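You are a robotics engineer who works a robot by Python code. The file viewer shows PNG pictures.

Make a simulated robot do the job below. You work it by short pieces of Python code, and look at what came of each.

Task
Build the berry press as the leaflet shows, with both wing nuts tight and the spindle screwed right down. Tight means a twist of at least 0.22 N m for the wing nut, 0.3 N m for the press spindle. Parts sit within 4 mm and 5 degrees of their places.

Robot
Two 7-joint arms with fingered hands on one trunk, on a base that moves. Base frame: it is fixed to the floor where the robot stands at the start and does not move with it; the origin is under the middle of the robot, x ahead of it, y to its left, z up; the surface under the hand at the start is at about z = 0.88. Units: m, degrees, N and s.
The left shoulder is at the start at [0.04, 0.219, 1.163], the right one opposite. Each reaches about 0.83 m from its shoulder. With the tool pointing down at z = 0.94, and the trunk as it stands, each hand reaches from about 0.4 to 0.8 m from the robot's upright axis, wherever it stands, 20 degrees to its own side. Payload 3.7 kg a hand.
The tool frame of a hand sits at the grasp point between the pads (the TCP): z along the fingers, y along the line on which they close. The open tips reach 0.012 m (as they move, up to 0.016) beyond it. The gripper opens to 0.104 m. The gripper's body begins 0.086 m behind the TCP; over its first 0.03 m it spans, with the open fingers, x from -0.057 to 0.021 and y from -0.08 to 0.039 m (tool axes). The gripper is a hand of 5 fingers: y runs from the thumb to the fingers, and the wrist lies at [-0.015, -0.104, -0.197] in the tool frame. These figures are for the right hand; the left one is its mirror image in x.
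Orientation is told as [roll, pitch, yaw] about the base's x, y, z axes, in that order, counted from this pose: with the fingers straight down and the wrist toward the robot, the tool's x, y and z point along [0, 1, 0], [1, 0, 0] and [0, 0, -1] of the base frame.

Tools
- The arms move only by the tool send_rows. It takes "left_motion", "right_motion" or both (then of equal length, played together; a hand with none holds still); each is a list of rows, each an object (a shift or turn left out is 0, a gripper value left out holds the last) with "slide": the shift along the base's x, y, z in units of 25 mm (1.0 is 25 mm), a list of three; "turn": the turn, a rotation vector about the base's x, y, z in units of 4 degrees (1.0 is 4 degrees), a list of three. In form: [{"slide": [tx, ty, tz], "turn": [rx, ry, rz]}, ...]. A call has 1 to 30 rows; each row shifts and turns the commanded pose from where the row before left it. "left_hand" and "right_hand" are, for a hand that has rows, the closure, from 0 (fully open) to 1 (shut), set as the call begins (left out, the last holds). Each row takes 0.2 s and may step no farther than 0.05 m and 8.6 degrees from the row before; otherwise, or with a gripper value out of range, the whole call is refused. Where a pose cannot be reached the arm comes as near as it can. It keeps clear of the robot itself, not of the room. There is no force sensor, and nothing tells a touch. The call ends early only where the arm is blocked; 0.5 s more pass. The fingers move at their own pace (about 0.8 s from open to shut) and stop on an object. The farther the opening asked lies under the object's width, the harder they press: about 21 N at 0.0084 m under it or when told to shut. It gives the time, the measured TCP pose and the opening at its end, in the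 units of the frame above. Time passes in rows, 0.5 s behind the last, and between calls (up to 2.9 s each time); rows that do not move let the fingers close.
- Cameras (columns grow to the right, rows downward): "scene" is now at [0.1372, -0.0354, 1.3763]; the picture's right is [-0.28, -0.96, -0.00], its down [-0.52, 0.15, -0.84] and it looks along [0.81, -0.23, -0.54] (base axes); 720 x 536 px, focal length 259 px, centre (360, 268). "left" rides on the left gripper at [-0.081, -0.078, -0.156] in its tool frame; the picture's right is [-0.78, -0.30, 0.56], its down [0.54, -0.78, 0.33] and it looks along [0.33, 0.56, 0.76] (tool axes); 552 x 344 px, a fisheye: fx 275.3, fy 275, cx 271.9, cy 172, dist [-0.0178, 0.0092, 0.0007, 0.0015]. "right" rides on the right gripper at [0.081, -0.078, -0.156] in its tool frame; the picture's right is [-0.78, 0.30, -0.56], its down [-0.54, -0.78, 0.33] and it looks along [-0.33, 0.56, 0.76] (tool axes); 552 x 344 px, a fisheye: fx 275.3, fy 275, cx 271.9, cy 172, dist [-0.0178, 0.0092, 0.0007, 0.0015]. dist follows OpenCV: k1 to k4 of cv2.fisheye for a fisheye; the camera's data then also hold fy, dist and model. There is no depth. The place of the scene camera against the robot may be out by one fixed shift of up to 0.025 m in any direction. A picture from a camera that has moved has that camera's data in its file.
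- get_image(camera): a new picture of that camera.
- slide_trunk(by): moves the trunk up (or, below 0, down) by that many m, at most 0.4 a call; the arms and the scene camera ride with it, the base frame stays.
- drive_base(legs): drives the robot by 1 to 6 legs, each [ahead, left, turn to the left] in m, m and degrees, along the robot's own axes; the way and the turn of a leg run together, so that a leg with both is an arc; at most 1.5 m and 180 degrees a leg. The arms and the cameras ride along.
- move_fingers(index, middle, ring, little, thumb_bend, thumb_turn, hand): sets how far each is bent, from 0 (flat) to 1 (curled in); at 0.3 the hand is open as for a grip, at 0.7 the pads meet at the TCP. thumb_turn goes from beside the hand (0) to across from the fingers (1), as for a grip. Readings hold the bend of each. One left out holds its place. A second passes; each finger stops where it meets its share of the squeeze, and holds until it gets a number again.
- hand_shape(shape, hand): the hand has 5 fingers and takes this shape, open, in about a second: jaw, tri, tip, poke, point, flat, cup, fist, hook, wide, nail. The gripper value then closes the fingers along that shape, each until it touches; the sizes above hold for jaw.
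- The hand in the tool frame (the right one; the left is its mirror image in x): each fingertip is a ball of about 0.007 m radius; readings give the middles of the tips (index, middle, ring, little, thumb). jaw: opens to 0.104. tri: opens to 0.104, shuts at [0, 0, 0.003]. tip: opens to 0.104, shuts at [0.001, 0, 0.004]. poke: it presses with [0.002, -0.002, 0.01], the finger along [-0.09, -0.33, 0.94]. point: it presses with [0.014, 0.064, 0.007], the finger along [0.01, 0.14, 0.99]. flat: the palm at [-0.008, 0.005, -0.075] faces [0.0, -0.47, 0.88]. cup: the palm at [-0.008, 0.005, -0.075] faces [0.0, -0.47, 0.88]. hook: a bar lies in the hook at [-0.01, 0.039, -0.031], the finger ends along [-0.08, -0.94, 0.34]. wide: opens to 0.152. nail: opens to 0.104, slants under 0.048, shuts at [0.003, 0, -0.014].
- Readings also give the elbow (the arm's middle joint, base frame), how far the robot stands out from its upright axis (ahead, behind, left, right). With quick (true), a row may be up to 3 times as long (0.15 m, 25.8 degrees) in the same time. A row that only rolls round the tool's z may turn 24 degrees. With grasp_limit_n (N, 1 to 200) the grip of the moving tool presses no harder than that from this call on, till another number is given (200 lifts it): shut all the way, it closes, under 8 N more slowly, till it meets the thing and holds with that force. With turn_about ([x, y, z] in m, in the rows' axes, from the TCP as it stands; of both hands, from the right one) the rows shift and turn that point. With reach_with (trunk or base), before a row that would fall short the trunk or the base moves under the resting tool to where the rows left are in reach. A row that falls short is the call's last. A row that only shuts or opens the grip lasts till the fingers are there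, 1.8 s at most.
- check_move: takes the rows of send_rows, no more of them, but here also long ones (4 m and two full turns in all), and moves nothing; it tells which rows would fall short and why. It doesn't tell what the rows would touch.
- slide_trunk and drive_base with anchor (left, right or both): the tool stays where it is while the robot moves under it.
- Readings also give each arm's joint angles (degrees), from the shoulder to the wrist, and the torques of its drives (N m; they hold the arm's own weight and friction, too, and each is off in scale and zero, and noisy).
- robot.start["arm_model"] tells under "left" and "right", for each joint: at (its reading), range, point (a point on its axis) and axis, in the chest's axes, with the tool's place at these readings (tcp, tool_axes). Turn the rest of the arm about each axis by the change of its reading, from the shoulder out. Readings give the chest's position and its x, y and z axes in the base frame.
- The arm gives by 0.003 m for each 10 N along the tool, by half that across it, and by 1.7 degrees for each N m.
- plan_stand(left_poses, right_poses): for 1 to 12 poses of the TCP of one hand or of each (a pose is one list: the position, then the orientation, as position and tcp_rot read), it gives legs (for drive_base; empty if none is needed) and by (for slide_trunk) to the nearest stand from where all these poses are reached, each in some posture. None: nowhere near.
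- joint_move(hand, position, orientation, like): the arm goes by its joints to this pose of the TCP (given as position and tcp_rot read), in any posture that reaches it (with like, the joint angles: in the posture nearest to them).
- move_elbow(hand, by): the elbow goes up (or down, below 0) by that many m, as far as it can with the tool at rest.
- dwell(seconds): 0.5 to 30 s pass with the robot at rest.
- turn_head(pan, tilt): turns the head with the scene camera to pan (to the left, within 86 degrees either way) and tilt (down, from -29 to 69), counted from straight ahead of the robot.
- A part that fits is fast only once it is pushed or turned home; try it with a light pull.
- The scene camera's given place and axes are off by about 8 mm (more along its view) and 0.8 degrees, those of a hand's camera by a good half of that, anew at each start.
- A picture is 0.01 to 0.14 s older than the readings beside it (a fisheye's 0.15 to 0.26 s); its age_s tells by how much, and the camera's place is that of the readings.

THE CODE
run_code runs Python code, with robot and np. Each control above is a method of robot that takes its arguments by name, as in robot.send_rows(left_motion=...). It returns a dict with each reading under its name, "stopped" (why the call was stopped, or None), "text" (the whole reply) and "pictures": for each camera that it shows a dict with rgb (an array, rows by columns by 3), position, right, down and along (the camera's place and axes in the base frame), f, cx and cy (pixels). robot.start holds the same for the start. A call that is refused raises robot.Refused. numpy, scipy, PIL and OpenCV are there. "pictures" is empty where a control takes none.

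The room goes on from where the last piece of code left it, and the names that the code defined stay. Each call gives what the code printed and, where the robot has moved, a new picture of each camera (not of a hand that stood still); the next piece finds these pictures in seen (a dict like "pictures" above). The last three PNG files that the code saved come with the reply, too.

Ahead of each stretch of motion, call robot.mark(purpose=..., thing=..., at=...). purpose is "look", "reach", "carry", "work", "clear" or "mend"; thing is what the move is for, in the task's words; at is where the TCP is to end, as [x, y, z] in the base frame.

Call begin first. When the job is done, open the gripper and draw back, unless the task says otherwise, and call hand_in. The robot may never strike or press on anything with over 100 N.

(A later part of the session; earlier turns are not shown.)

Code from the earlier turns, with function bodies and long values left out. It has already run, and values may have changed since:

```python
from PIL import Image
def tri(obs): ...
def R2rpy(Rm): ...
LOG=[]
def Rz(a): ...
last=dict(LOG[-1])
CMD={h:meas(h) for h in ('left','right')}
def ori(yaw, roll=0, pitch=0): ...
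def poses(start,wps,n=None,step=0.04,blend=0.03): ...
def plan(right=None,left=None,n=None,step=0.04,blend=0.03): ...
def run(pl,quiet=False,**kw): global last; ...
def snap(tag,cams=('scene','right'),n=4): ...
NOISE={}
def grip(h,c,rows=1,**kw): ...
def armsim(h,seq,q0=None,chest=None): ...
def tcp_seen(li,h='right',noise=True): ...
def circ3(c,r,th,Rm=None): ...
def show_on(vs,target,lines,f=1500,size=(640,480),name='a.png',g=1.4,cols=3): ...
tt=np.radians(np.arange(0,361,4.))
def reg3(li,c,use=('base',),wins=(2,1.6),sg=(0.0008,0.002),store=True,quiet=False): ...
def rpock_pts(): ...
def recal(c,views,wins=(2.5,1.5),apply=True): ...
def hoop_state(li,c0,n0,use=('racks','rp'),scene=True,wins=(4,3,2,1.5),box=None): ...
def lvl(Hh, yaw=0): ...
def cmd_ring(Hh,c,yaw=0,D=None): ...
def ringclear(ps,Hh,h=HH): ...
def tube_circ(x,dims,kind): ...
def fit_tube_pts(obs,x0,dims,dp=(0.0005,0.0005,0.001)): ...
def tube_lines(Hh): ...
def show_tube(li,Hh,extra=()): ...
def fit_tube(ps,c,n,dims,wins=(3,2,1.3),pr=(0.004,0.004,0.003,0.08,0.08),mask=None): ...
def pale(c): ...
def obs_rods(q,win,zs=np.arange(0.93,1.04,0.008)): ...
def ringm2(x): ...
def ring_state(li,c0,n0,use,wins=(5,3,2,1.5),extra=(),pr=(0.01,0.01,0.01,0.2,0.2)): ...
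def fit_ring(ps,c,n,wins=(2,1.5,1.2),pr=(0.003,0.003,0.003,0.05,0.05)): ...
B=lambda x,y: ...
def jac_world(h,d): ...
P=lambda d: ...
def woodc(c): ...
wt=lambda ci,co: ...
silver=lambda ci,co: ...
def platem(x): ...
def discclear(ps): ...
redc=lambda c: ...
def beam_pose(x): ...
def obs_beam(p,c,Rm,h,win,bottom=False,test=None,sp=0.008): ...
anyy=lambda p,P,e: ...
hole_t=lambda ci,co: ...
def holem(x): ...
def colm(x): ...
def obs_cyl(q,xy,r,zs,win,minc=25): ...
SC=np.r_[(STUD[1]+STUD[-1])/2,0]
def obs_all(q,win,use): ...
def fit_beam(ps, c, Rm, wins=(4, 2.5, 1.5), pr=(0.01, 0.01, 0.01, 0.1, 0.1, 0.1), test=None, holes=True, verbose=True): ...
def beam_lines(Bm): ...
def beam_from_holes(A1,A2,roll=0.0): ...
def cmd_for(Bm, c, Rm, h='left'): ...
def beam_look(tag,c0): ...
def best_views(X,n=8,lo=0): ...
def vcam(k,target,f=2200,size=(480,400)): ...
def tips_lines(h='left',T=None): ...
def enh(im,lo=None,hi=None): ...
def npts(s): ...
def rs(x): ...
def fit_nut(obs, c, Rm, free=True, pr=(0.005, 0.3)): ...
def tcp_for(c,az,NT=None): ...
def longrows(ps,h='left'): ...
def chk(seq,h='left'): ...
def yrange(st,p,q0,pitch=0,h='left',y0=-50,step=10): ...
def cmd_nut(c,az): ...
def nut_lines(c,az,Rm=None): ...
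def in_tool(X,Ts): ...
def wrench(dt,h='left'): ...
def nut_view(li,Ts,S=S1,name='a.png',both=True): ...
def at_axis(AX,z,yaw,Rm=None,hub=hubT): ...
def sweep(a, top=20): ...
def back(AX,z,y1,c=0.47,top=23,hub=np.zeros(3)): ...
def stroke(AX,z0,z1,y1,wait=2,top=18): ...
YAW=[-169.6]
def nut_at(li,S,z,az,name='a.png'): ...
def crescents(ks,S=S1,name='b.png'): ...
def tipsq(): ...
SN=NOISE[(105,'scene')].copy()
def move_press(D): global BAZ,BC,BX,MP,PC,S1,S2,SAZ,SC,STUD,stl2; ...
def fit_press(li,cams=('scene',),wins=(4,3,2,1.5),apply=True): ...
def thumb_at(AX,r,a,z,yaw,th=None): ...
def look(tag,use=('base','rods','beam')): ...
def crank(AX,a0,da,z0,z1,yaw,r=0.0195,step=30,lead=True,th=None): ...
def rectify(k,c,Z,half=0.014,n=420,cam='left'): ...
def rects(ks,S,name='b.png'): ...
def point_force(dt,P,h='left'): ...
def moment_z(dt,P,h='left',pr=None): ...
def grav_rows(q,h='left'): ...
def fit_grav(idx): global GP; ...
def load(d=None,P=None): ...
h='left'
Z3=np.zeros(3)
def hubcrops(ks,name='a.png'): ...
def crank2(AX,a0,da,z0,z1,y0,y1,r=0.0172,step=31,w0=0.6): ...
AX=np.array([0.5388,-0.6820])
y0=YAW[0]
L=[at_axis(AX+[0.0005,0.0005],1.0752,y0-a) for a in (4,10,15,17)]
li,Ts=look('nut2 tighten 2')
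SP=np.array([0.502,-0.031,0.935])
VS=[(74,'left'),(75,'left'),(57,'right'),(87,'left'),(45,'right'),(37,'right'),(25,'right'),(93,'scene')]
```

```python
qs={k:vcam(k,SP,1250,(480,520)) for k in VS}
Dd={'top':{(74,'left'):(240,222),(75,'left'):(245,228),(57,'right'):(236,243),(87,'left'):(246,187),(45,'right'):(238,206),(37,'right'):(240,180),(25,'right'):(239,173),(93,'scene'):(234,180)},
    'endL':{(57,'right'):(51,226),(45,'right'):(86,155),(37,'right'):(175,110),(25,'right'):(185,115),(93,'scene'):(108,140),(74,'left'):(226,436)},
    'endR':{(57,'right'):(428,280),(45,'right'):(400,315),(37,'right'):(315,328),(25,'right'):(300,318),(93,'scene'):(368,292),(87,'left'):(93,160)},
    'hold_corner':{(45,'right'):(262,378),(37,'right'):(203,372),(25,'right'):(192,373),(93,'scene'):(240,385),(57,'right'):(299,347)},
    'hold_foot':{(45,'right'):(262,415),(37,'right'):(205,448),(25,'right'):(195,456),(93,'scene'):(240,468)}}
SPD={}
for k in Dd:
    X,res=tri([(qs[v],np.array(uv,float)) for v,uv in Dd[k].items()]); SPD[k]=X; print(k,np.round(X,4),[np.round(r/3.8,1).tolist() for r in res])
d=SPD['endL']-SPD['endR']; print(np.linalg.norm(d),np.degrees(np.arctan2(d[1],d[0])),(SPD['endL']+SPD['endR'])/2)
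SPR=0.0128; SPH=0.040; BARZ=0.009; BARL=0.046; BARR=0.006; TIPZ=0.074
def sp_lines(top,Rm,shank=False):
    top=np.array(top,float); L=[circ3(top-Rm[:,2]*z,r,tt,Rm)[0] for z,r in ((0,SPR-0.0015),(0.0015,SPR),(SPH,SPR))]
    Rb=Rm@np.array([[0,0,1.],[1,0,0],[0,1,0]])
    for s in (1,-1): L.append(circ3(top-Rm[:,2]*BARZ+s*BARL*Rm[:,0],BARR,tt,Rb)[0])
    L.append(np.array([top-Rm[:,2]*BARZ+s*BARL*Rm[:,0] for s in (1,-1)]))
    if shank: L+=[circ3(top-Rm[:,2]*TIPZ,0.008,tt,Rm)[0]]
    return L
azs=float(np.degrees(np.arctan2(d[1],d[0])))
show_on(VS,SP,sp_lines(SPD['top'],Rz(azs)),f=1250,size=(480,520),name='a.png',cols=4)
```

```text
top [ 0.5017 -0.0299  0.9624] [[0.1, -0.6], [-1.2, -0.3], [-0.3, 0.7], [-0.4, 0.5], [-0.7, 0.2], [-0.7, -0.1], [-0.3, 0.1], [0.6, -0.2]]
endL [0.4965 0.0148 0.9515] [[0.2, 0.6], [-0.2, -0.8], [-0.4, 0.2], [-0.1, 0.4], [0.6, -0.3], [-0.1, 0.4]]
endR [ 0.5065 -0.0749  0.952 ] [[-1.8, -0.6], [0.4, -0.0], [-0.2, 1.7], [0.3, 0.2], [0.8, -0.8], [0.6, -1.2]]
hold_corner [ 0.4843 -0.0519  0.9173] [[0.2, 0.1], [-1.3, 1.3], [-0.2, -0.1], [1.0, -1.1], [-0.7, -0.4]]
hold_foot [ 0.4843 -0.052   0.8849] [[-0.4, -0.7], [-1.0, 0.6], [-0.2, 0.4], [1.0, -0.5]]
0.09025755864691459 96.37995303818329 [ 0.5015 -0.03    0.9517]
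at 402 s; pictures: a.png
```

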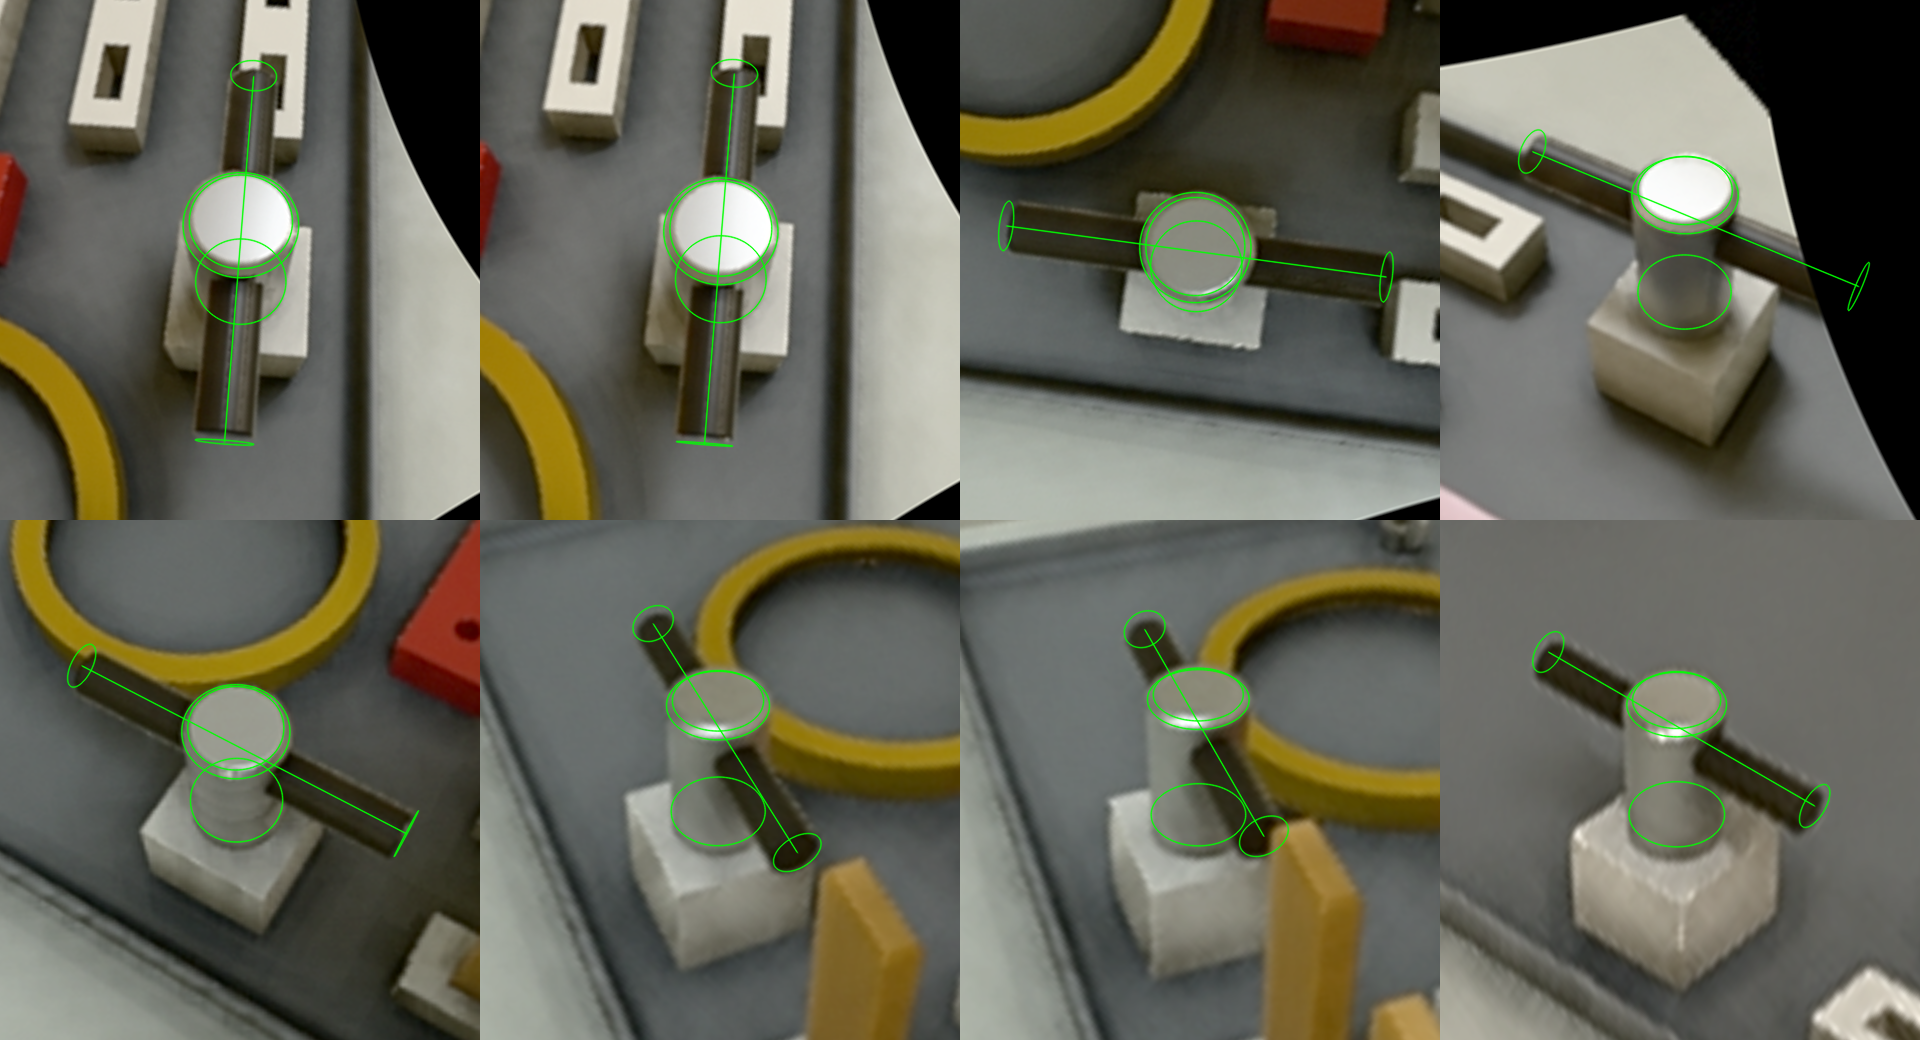

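```python
SPT=np.array([0.5016,-0.0300,0.9622]); SPH=0.044; BARZ=0.0108; BARL=0.045; SAZ0=96.4
y0=YAW[0]
rel=[at_axis(AX+[0.0005,0.0005],1.0757,y0+6),at_axis(AX,1.0775,y0+14),at_axis(AX,1.087,y0+20,hub=Z3),at_axis(AX,1.103,y0+24,hub=Z3),at_axis(AX+[0.001,0.004],1.118,y0+27,hub=Z3)]
zg=0.948
for yg in (6.4,-12,-173.6,-155):
    st=rel[-1]
    wps=[(np.array([0.54,-0.40,1.125]),ori(y0+27+(yg-y0-27)*0.45)),(np.array([0.505,-0.10,1.05]),ori(yg)),(np.r_[SPT[:2],1.0],ori(yg)),(np.r_[SPT[:2],zg],ori(yg))]
    seq=[rel[1],rel[-1]]+poses(st,wps,n=20)+[(np.r_[SPT[:2],zg+0.05],ori(yg))]
    print(yg,chk(seq))
    o=armsim('left',seq); print('   ',np.round(o[-2][0]).astype(int),round(o[-2][3],4),'elbow',np.round(o[-2][1],3))
```

```text
6.4 ['left hand would fall short: row 16, 17, 18 (row 16: joint 4 at its end (1 is at the shoulder); short by 0.03 m and 4.0 degrees; another posture of the arm reaches the last pose; with reach_with the robot looks for a place from which the rows are in reach)']
    [ 122  144 -103  141   57  -83   34] 0.0 elbow [0.155 0.095 1.031]
-12 ['every row is in reach']
    [ 122  145 -100  135   71  -78   10] 0.0 elbow [0.147 0.093 1.029]
-173.6 ['left hand would fall short: row 17, 18, 19, 20, 21, 22, 23 (row 17: joint 3, 6 at its end (1 is at the shoulder); short by 0.04 m and 7.0 degrees; another posture of the arm reaches the last pose; with reach_with the robot looks for a place from which the rows are in reach)']
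    [  60  104  -70  100  118 -109 -141] 0.0 elbow [0.349 0.098 1.197]
-155 ['every row is in reach']
    [  76  106  -84   98  122 -106 -127] 0.0 elbow [0.331 0.107 1.182]
at 402 s; pictures: scene
```

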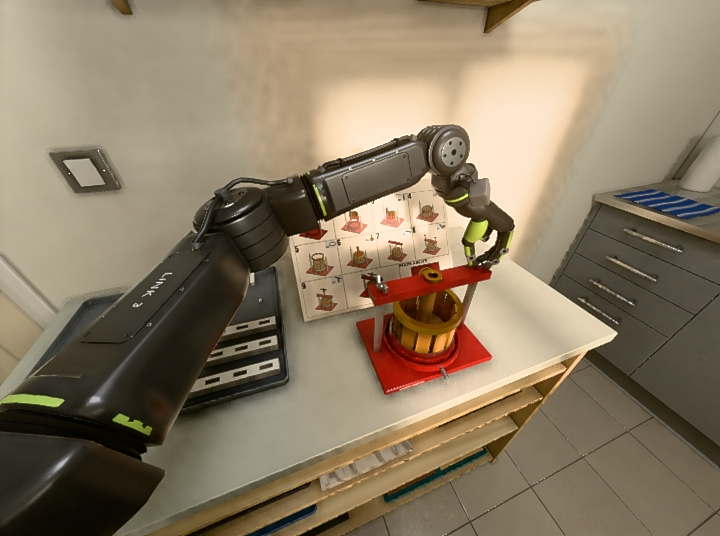

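```python
import inspect
robot.mark(purpose='clear',thing='second wing nut',at=[float(v) for v in rel[-1][0]])
r=run({'left':rel},left_hand=0.45); YAW[0]=-70
li,Ts=look('rel2'); nut_at(li,S2,1.0615,42); tipsq()
```

```text
left t 403.8 at [ 0.5386 -0.6787  1.1173] rot [0.0, 0.2, -70.1] meas-cmd mm [-1.2 -0.7 -0.7] deg [ 0.2  0.1 -0.1] open 0.0564 q [106  18 -86  73  89 -68  22]
LOG 133 rel2
133 press moved mm,deg [-0.11 -0.2   0.16] n 183 med 0.27 S1 [ 0.5154 -0.4837  1.0755] SC [ 0.5264 -0.5831] az 96.32
133 left reg [('base', 38), ('rod', 7), ('beam', 14)] [ 0.1 -0.3  0.4] [ 0.1  -0.03  0.02] med 0.28
seen [ 0.5386 -0.6784  1.1171] seen-cmd [-1.2 -0.4 -0.9] [ -0.    0.1 -70.1]
tips [[-0.0091, 0.0351, 0.0029], [0.009, 0.0346, 0.004], [0.0001, -0.0365, 0.0028]] tq [17.08, 1.13, 7.39, -0.78, -0.12, 0.66, 0.0]
at 404 s; pictures: scene, left, a.png
```

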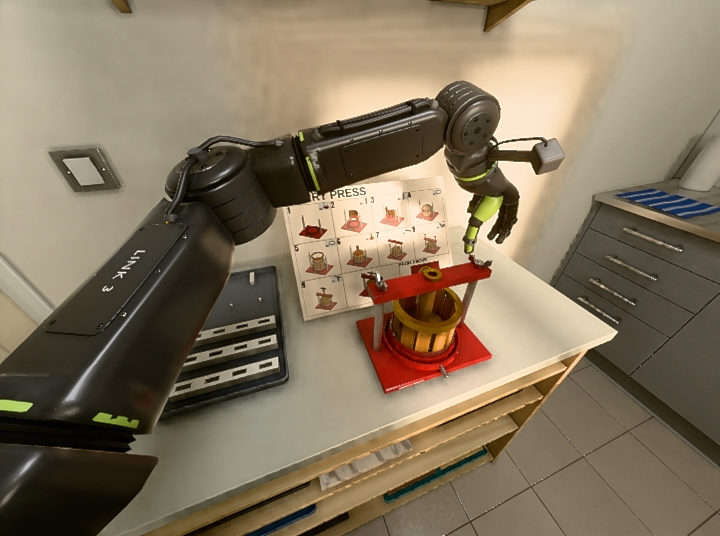

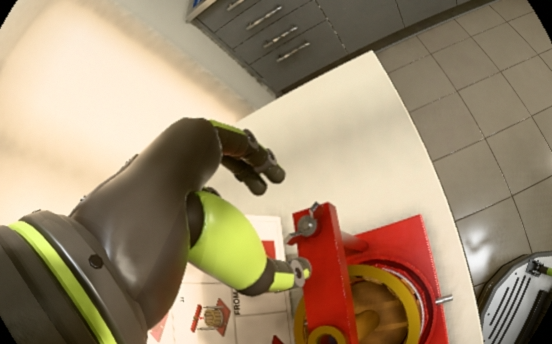

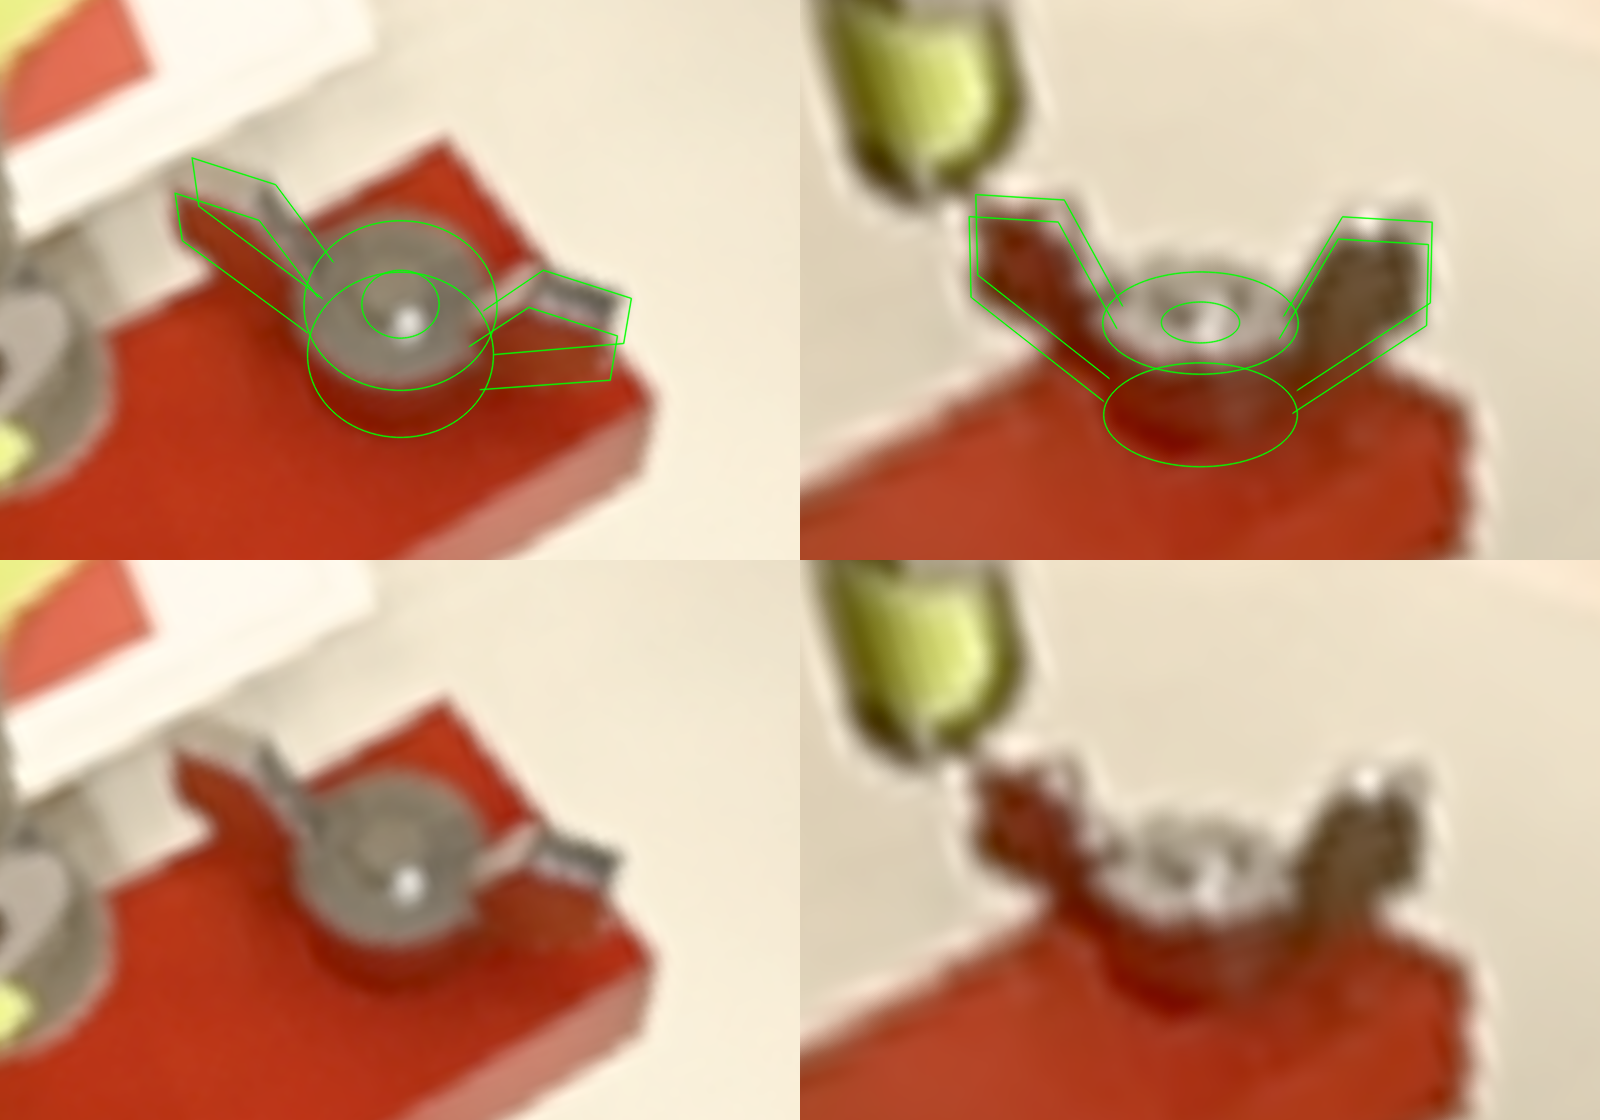

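```python
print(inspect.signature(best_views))
T=np.array(SPT)-[0,0,0.02]
bv=best_views(T)
print(bv)
```

```text
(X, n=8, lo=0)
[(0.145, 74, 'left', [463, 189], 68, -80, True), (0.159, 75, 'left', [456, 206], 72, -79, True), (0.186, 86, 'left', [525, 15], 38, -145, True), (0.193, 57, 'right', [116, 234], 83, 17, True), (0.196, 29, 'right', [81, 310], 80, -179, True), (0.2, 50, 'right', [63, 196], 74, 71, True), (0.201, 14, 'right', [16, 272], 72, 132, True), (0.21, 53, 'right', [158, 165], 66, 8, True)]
at 404 s; pictures: none, as the robot has not moved
```

```python
vs=[(b[1],b[2]) for b in bv[:6]]
show_on(vs,T,sp_lines(SPT,Rz(96.4)),f=2000,size=(640,480),name='a.png',cols=3)
A=np.array(Image.open('a.png'))
show_on(vs,T,[],f=2000,size=(640,480),name='b.png',cols=3)
print(SPH,SPR,BARZ,BARL,BARR,TIPZ)
```

```text
0.044 0.0128 0.0108 0.045 0.006 0.074
at 404 s; pictures: a.png, b.png
```

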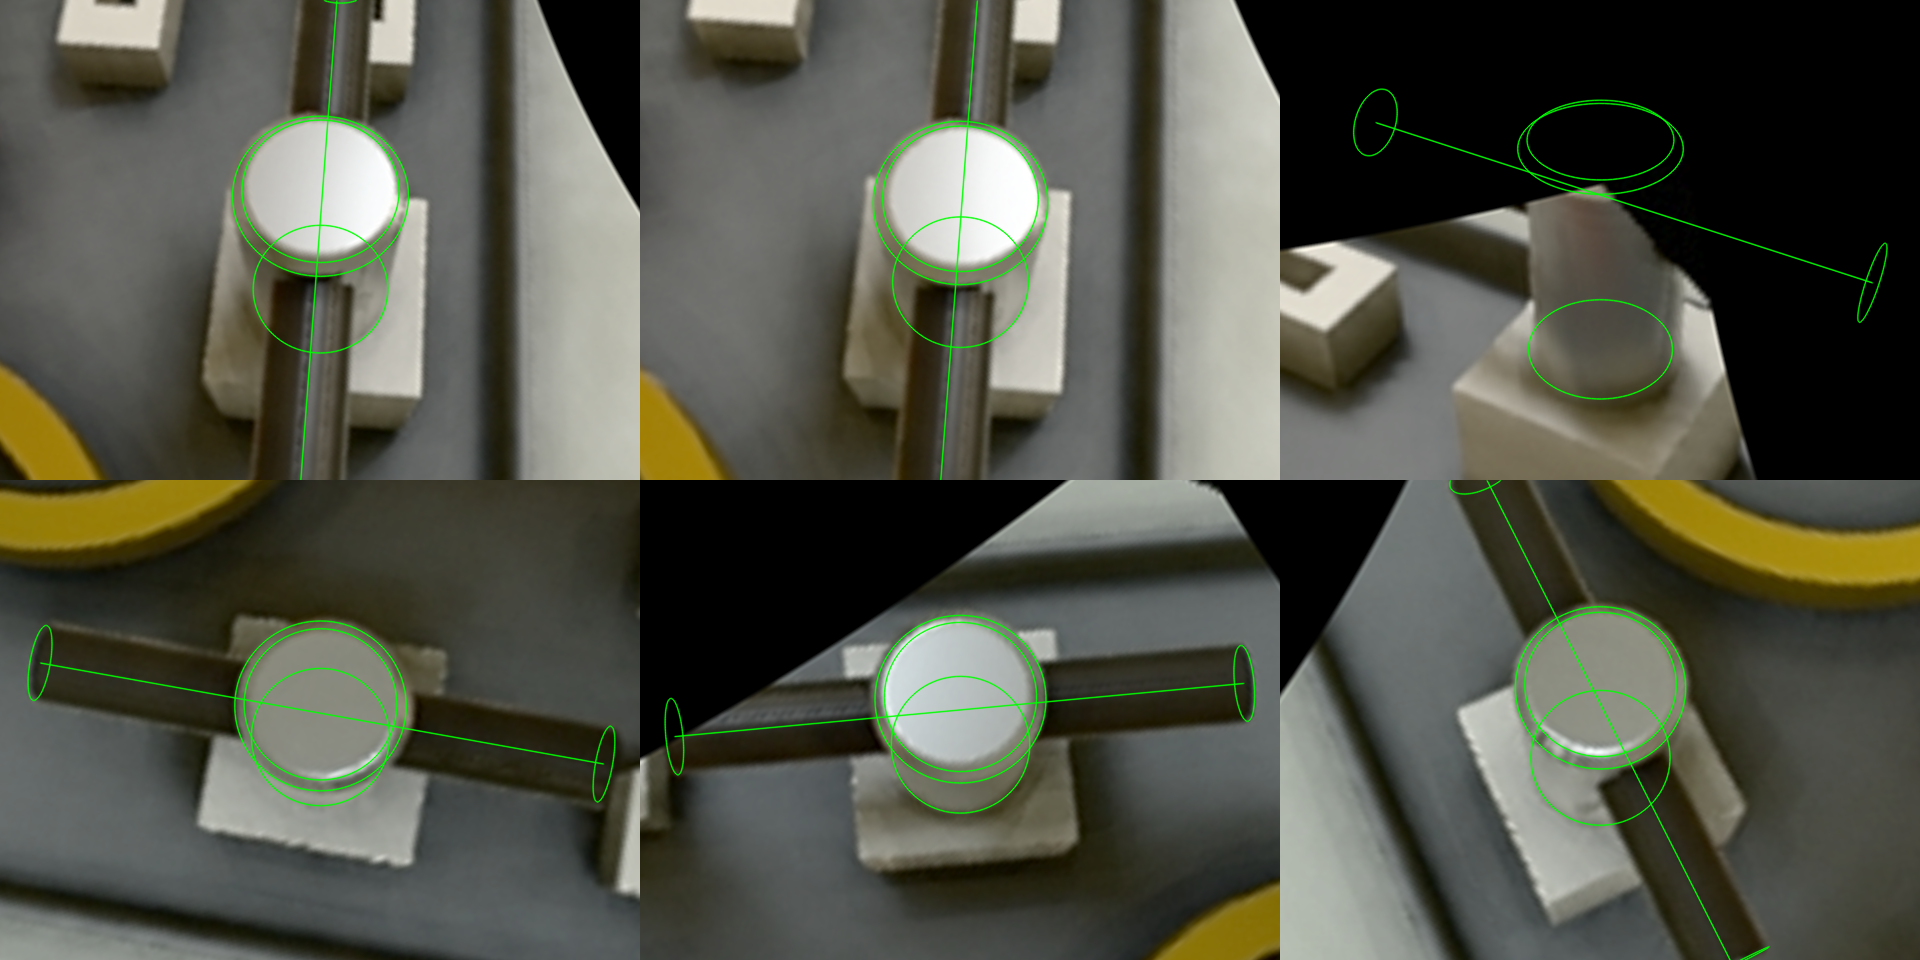

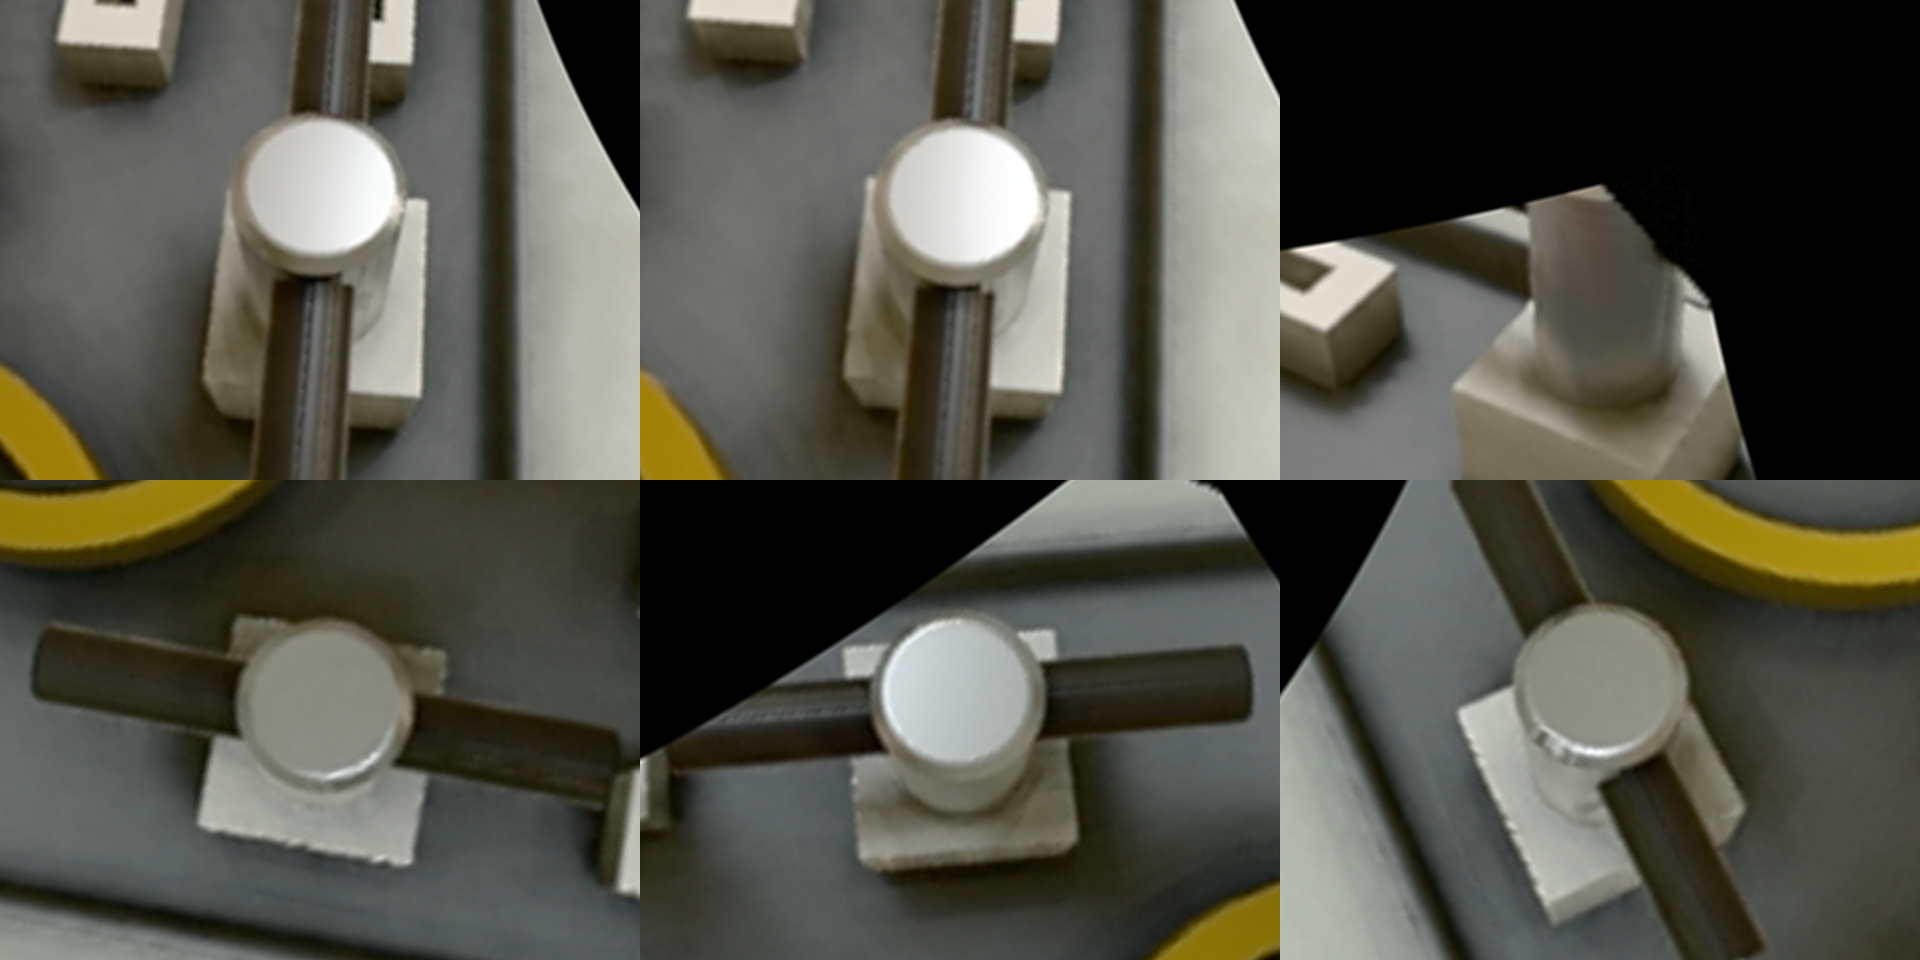

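```python
HUBS=np.array([0.0,0.0011,0.0])
def sp_cmd(yaw,z,bias=np.array([-0.0007,0.0003,0.001])):
    Rm=ori(yaw); p=np.r_[SPT[:2],z]-Rm@HUBS-bias; return p,Rm
print(last['left_fingertips'])
for yw in (6.4,0,-5):
    wps=[(np.array([0.542,-0.42,1.128]),ori(-70+(yw+70)*0.35)),(np.array([0.515,-0.09,1.06]),ori(-70+(yw+70)*0.9)),sp_cmd(yw,1.0)]
    pl=plan(left=wps,step=0.045,blend=0.08)
    print(yw,len(pl['left']),chk(pl['left']+[sp_cmd(yw,0.975),sp_cmd(yw,0.948),sp_cmd(yw,0.98),sp_cmd(yw,1.01)]))
```

```text
[[-0.0091, 0.0351, 0.0029], [0.009, 0.0346, 0.004], [0.0245, -0.0063, -0.057], [0.0366, -0.0077, -0.0616], [0.0001, -0.0365, 0.0028]]
6.4 18 ['every row is in reach']
0 18 ['every row is in reach']
-5 18 ['every row is in reach']
at 404 s; pictures: scene
```

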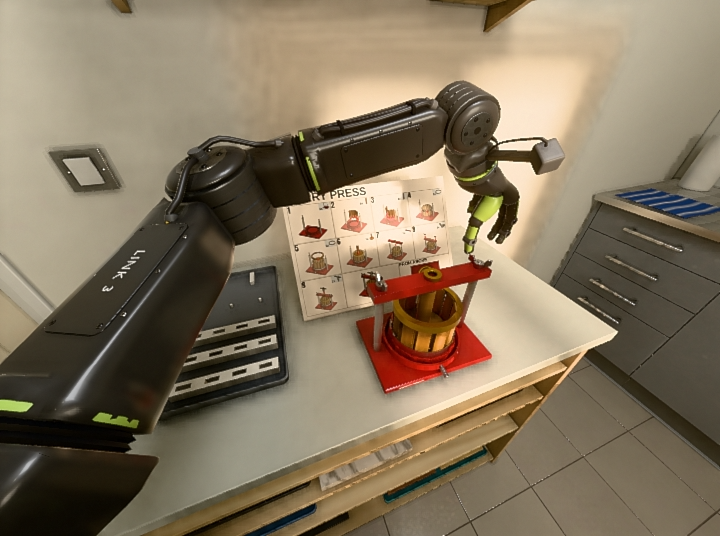

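```python
yw=2
wps=[(np.array([0.542,-0.42,1.128]),ori(-70+(yw+70)*0.35)),(np.array([0.515,-0.09,1.06]),ori(-70+(yw+70)*0.9)),sp_cmd(yw,0.992)]
pl=plan(left=wps,step=0.045,blend=0.08)
for y2 in (5,15,22):
    seq=pl['left'][1::2]+[sp_cmd(yw,0.992),sp_cmd(yw,0.948),sp_cmd(yw,1.0),(np.array([0.515,-0.09,1.07]),ori(yw)),(np.array([0.53,-0.36,1.17]),ori((yw+y2)/2)),(np.r_[SC[:2],1.165],ori(y2)),(np.r_[SC[:2],1.12],ori(y2))]+[(np.r_[SC[:2],1.115],ori(y)) for y in (-20,-60,-100,-130,-145)]
    print(y2,len(seq),chk(seq))
print(np.round([np.r_[p,R2rpy(R)[2]] for p,R in pl['left']],3))
```

```text
5 21 ['every row is in reach']
15 21 ['every row is in reach']
22 21 ['every row is in reach']
[[  0.54   -0.664   1.119 -68.645]
 [  0.54   -0.633   1.12  -65.595]
 [  0.541  -0.59    1.121 -61.358]
 [  0.541  -0.546   1.123 -57.122]
 [  0.541  -0.503   1.125 -52.886]
 [  0.541  -0.46    1.125 -48.548]
 [  0.54   -0.417   1.123 -43.981]
 [  0.538  -0.374   1.118 -39.185]
 [  0.535  -0.331   1.11  -34.165]
 [  0.531  -0.289   1.101 -29.08 ]
 [  0.528  -0.247   1.092 -23.995]
 [  0.524  -0.204   1.084 -18.91 ]
 [  0.521  -0.162   1.075 -13.83 ]
 [  0.517  -0.122   1.062  -9.044]
 [  0.512  -0.086   1.042  -4.718]
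 [  0.507  -0.055   1.018  -0.981]
 [  0.503  -0.037   0.999   1.153]
 [  0.501  -0.03    0.991   2.   ]]
at 404 s; pictures: scene
```

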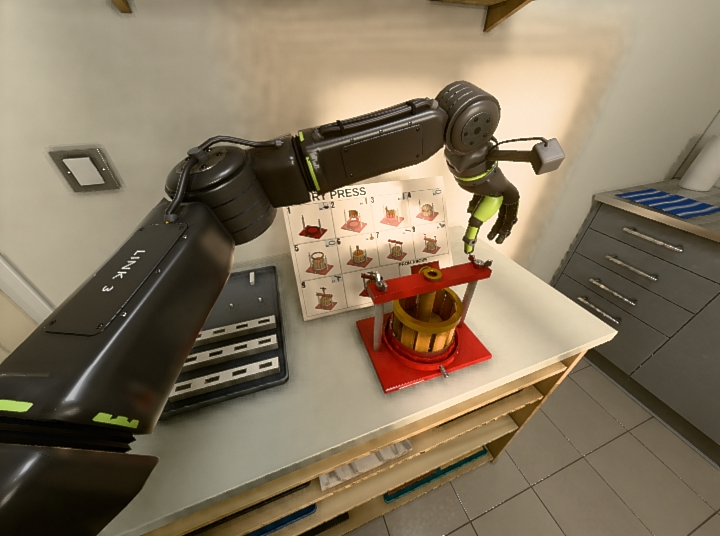

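```python
robot.mark(purpose='reach',thing='press spindle',at=[float(v) for v in sp_cmd(yw,0.948)[0]])
r=run(pl); YAW[0]=yw
d=snap('sp_above',('scene','left')); li=len(LOG)-1; NOISE[(li,'scene')]=SN
try: reg3(li,'left',('racks','rp'),wins=(5,3,2,1.5))
except Exception as e: print(e)
Ts=tcp_seen(li,'left'); print('seen',np.round(Ts[0],4),'seen-cmd',np.round((Ts[0]-CMD['left'][0])*1000,1),np.round(R2rpy(Ts[1]),1))
show_on([(li,'left'),(li,'scene')],np.array(SPT)+[0,0,0.0],sp_lines(SPT,Rz(96.4))+tips_lines('left',Ts),f=1800,size=(800,640),name='a.png',cols=2)
```

```text
left t 408.5 at [ 0.5008 -0.0327  0.9917] rot [0.0, -0.2, 2.3] meas-cmd mm [-0.4 -2.4  0.7] deg [ 0.  -0.2  0.3] open 0.0564 q [120 139 -92 140  68 -88  31]
LOG 134 sp_above
134 left reg [('racks', 32), ('racks', 32), ('racks', 33), ('rp', 96)] [-0.   0.3 -1.3] [0.14 0.04 0.23] med 0.21
seen [ 0.4992 -0.0308  0.993 ] seen-cmd [-2.  -0.5  2. ] [ 0.  -0.1  2.1]
at 409 s; pictures: scene, left, a.png
```

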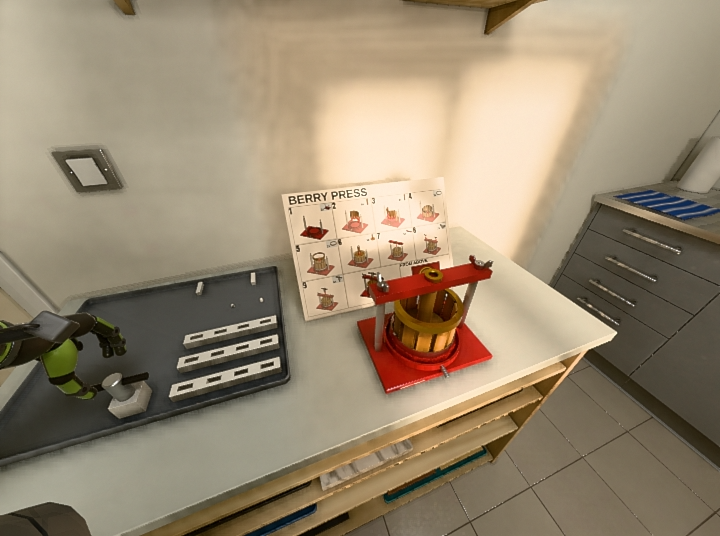

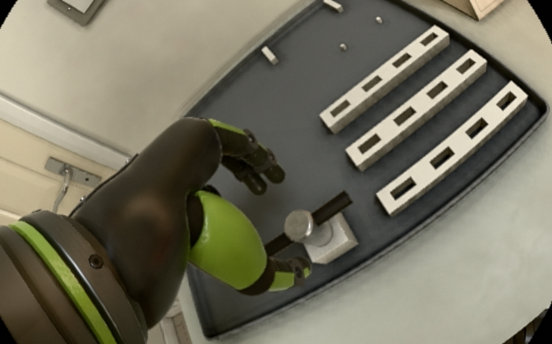

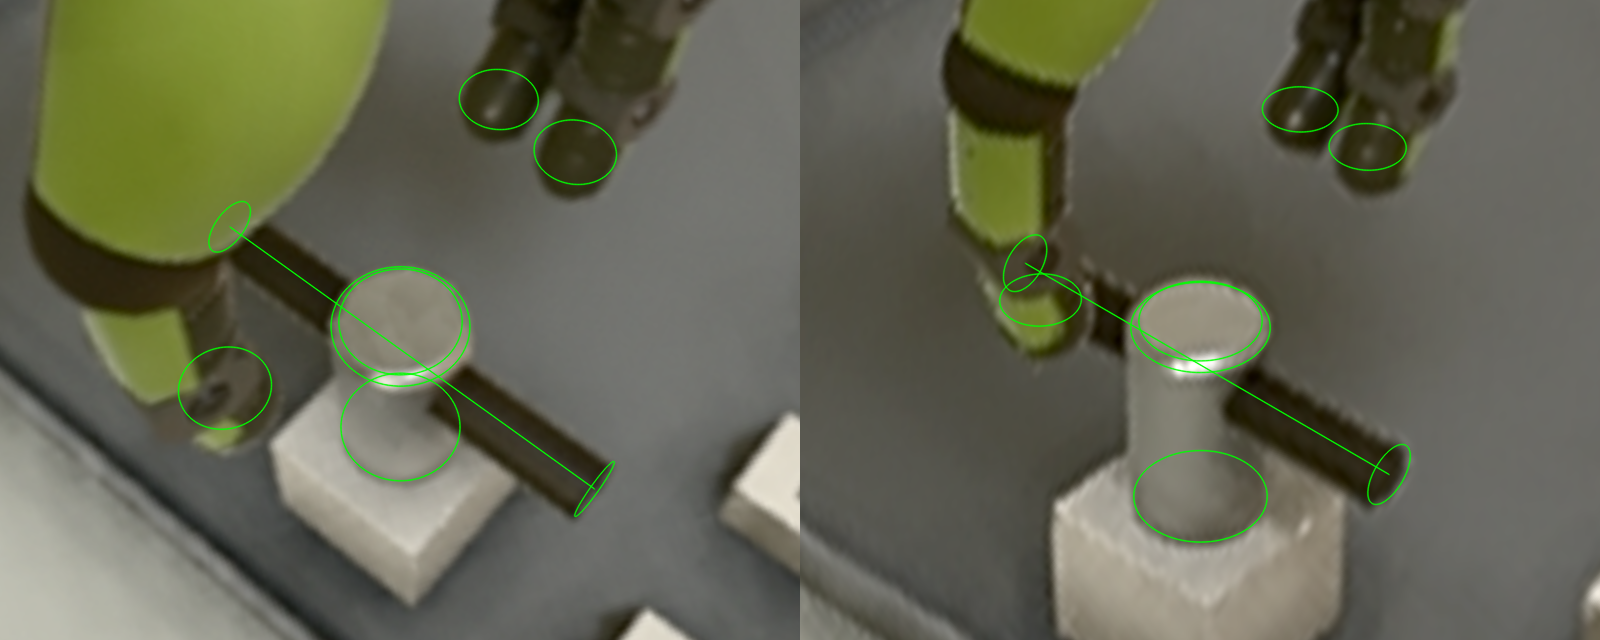

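```python
bias=np.array([-0.0018,-0.0002,0.0017])
pg=sp_cmd(yw,0.947,bias)
r=run({'left':poses(CMD['left'],[pg],n=4)},left_hand=0.6)
r=grip('left',1.0,grasp_limit_n=200)
d=snap('sp_grip',('scene','left')); li=len(LOG)-1; NOISE[(li,'scene')]=SN
try: reg3(li,'left',('racks','rp'),wins=(5,3,2,1.5))
except Exception as e: print(e)
Ts=tcp_seen(li,'left'); print('seen',np.round(Ts[0],4),'seen-cmd',np.round((Ts[0]-CMD['left'][0])*1000,1),np.round(R2rpy(Ts[1]),1))
show_on([(li,'left'),(li,'scene')],np.array(SPT)+[0,0,-0.01],sp_lines(SPT,Rz(96.4))+tips_lines('left',Ts),f=1800,size=(800,640),name='a.png',cols=2); print(load())
```

```text
left t 409.8 at [ 0.5008 -0.0303  0.9464] rot [0.0, -0.1, 2.4] meas-cmd mm [-1.5 -0.5  1.1] deg [ 0.  -0.1  0.4] open 0.0418 q [ 120  144 -102  140   60  -80   30]
left t 411.5 at [ 0.5011 -0.0308  0.9463] rot [-0.1, -0.3, 2.3] meas-cmd mm [-1.2 -1.   1. ] deg [-0.1 -0.3  0.3] open 0.0169 q [ 120  144 -102  140   60  -80   30]
tips [[-0.0087, 0.014, 0.0046], [0.0089, 0.0153, 0.0041], [-0.0007, -0.0171, 0.0033]] bend [0.65, 0.63, 0.98, 0.99, 0.63, 1.0]
LOG 135 sp_grip
135 left reg [('racks', 32), ('racks', 32), ('racks', 31), ('rp', 96)] [-0.2 -0.2 -0.5] [0.05 0.   0.02] med 0.12
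seen [ 0.5004 -0.0315  0.9473] seen-cmd [-1.9 -1.7  2. ] [-0.  -0.2  2.3]
(array([-0.08,  0.44,  1.7 , -0.03,  0.07, -0.05]), 0.09)
at 411 s; pictures: scene, left, a.png
```

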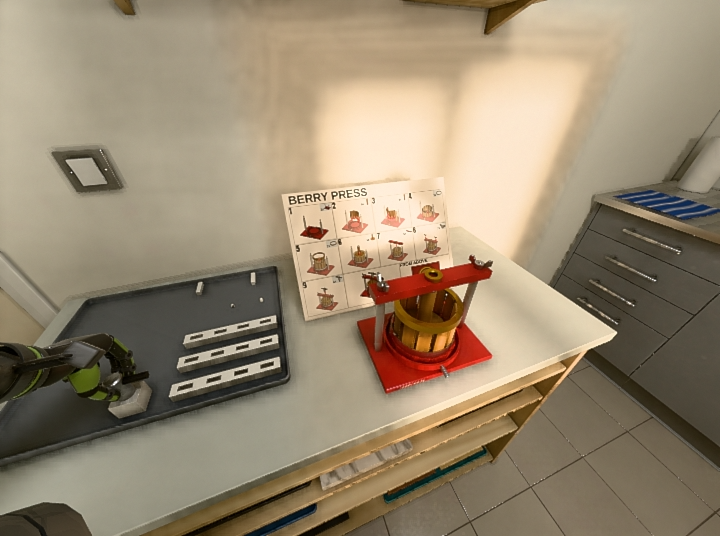

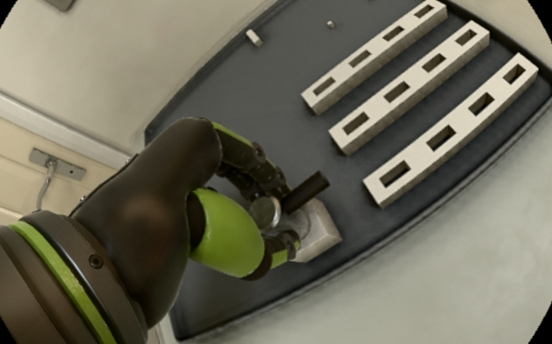

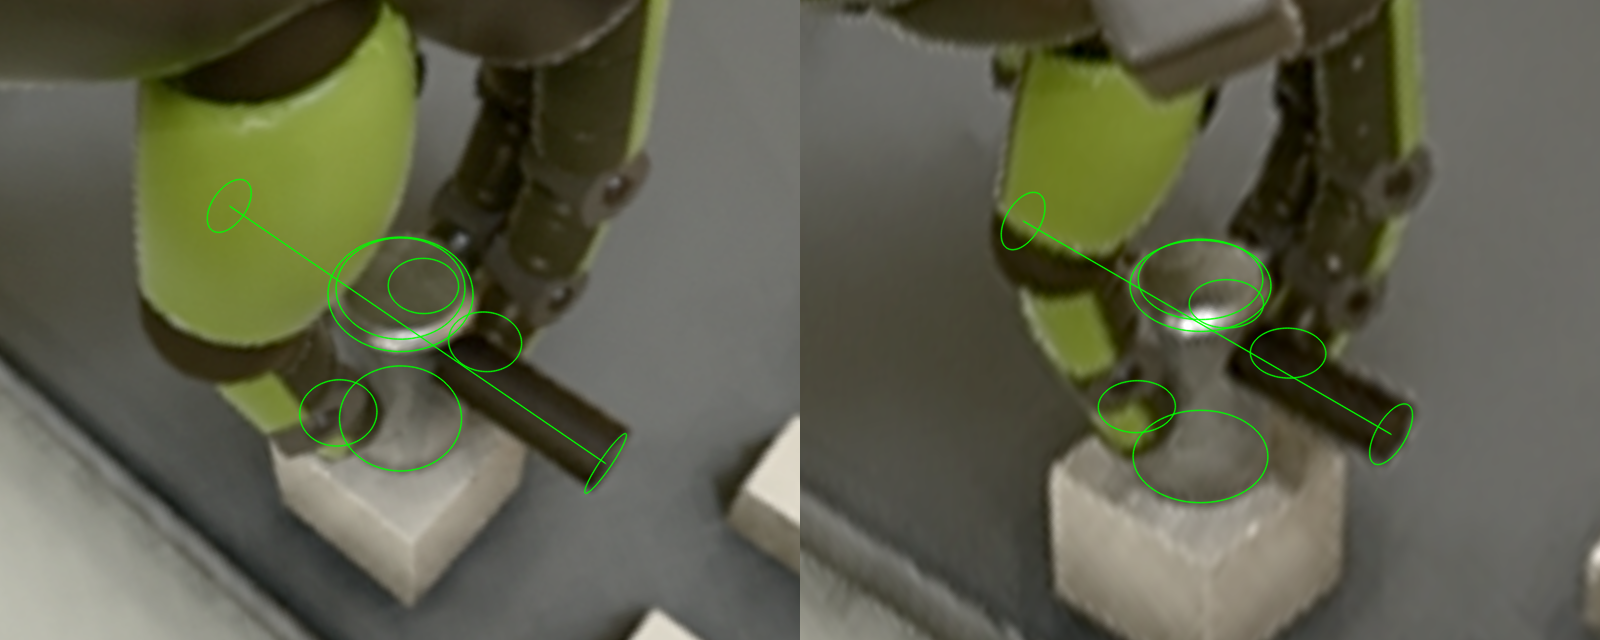

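```python
robot.mark(purpose='carry',thing='press spindle',at=[float(SC[0]),float(SC[1]),1.13])
p0,R_=CMD['left']
r=run({'left':[(p0+[0,0,dz],R_) for dz in (0.004,0.012,0.023,0.036,0.049,0.058)]})
d=snap('sp_lift',('scene','left')); li=len(LOG)-1; NOISE[(li,'scene')]=SN
try: reg3(li,'left',('racks','rp'),wins=(5,3,2,1.5))
except Exception as e: print(e)
Ts=tcp_seen(li,'left'); print('seen',np.round(Ts[0],4),'seen-cmd',np.round((Ts[0]-CMD['left'][0])*1000,1),np.round(R2rpy(Ts[1]),1))
tp=np.array(SPT)+[0,0,0.058]
show_on([(li,'left'),(li,'scene')],tp+[0,0,-0.035],sp_lines(tp,Rz(97.4),True),f=1500,size=(800,640),name='a.png',cols=2); print(load()); tipsq()
A=np.array(Image.open('a.png')); show_on([(li,'left'),(li,'scene')],tp+[0,0,-0.035],[],f=1500,size=(800,640),name='a.png',cols=2); Image.fromarray(np.vstack([A,np.array(Image.open('a.png'))])).save('a.png')
```

```text
left t 413.2 at [ 0.5024 -0.0312  1.0041] rot [-0.1, -0.2, 2.3] meas-cmd mm [ 0.1 -1.4  0.8] deg [-0.1 -0.2  0.3] open 0.0164 q [120 138 -90 139  70 -90  32]
LOG 136 sp_lift
136 left reg [('racks', 32), ('racks', 32), ('racks', 33), ('rp', 96)] [-0.2  0.6 -1.1] [-0.    0.02 -0.02] med 0.15
seen [ 0.5016 -0.0312  1.0037] seen-cmd [-0.7 -1.4  0.4] [-0.1 -0.1  2.3]
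(array([-0.73,  0.09,  4.91, -0.01,  0.05,  0.01]), 0.09)
tips [[-0.0103, 0.0144, 0.003], [0.0085, 0.0165, 0.0049], [-0.0007, -0.0171, 0.0033]] tq [-2.33, -7.99, 6.31, -0.03, -0.34, 0.88, 0.06]
at 413 s; pictures: scene, left, a.png
```

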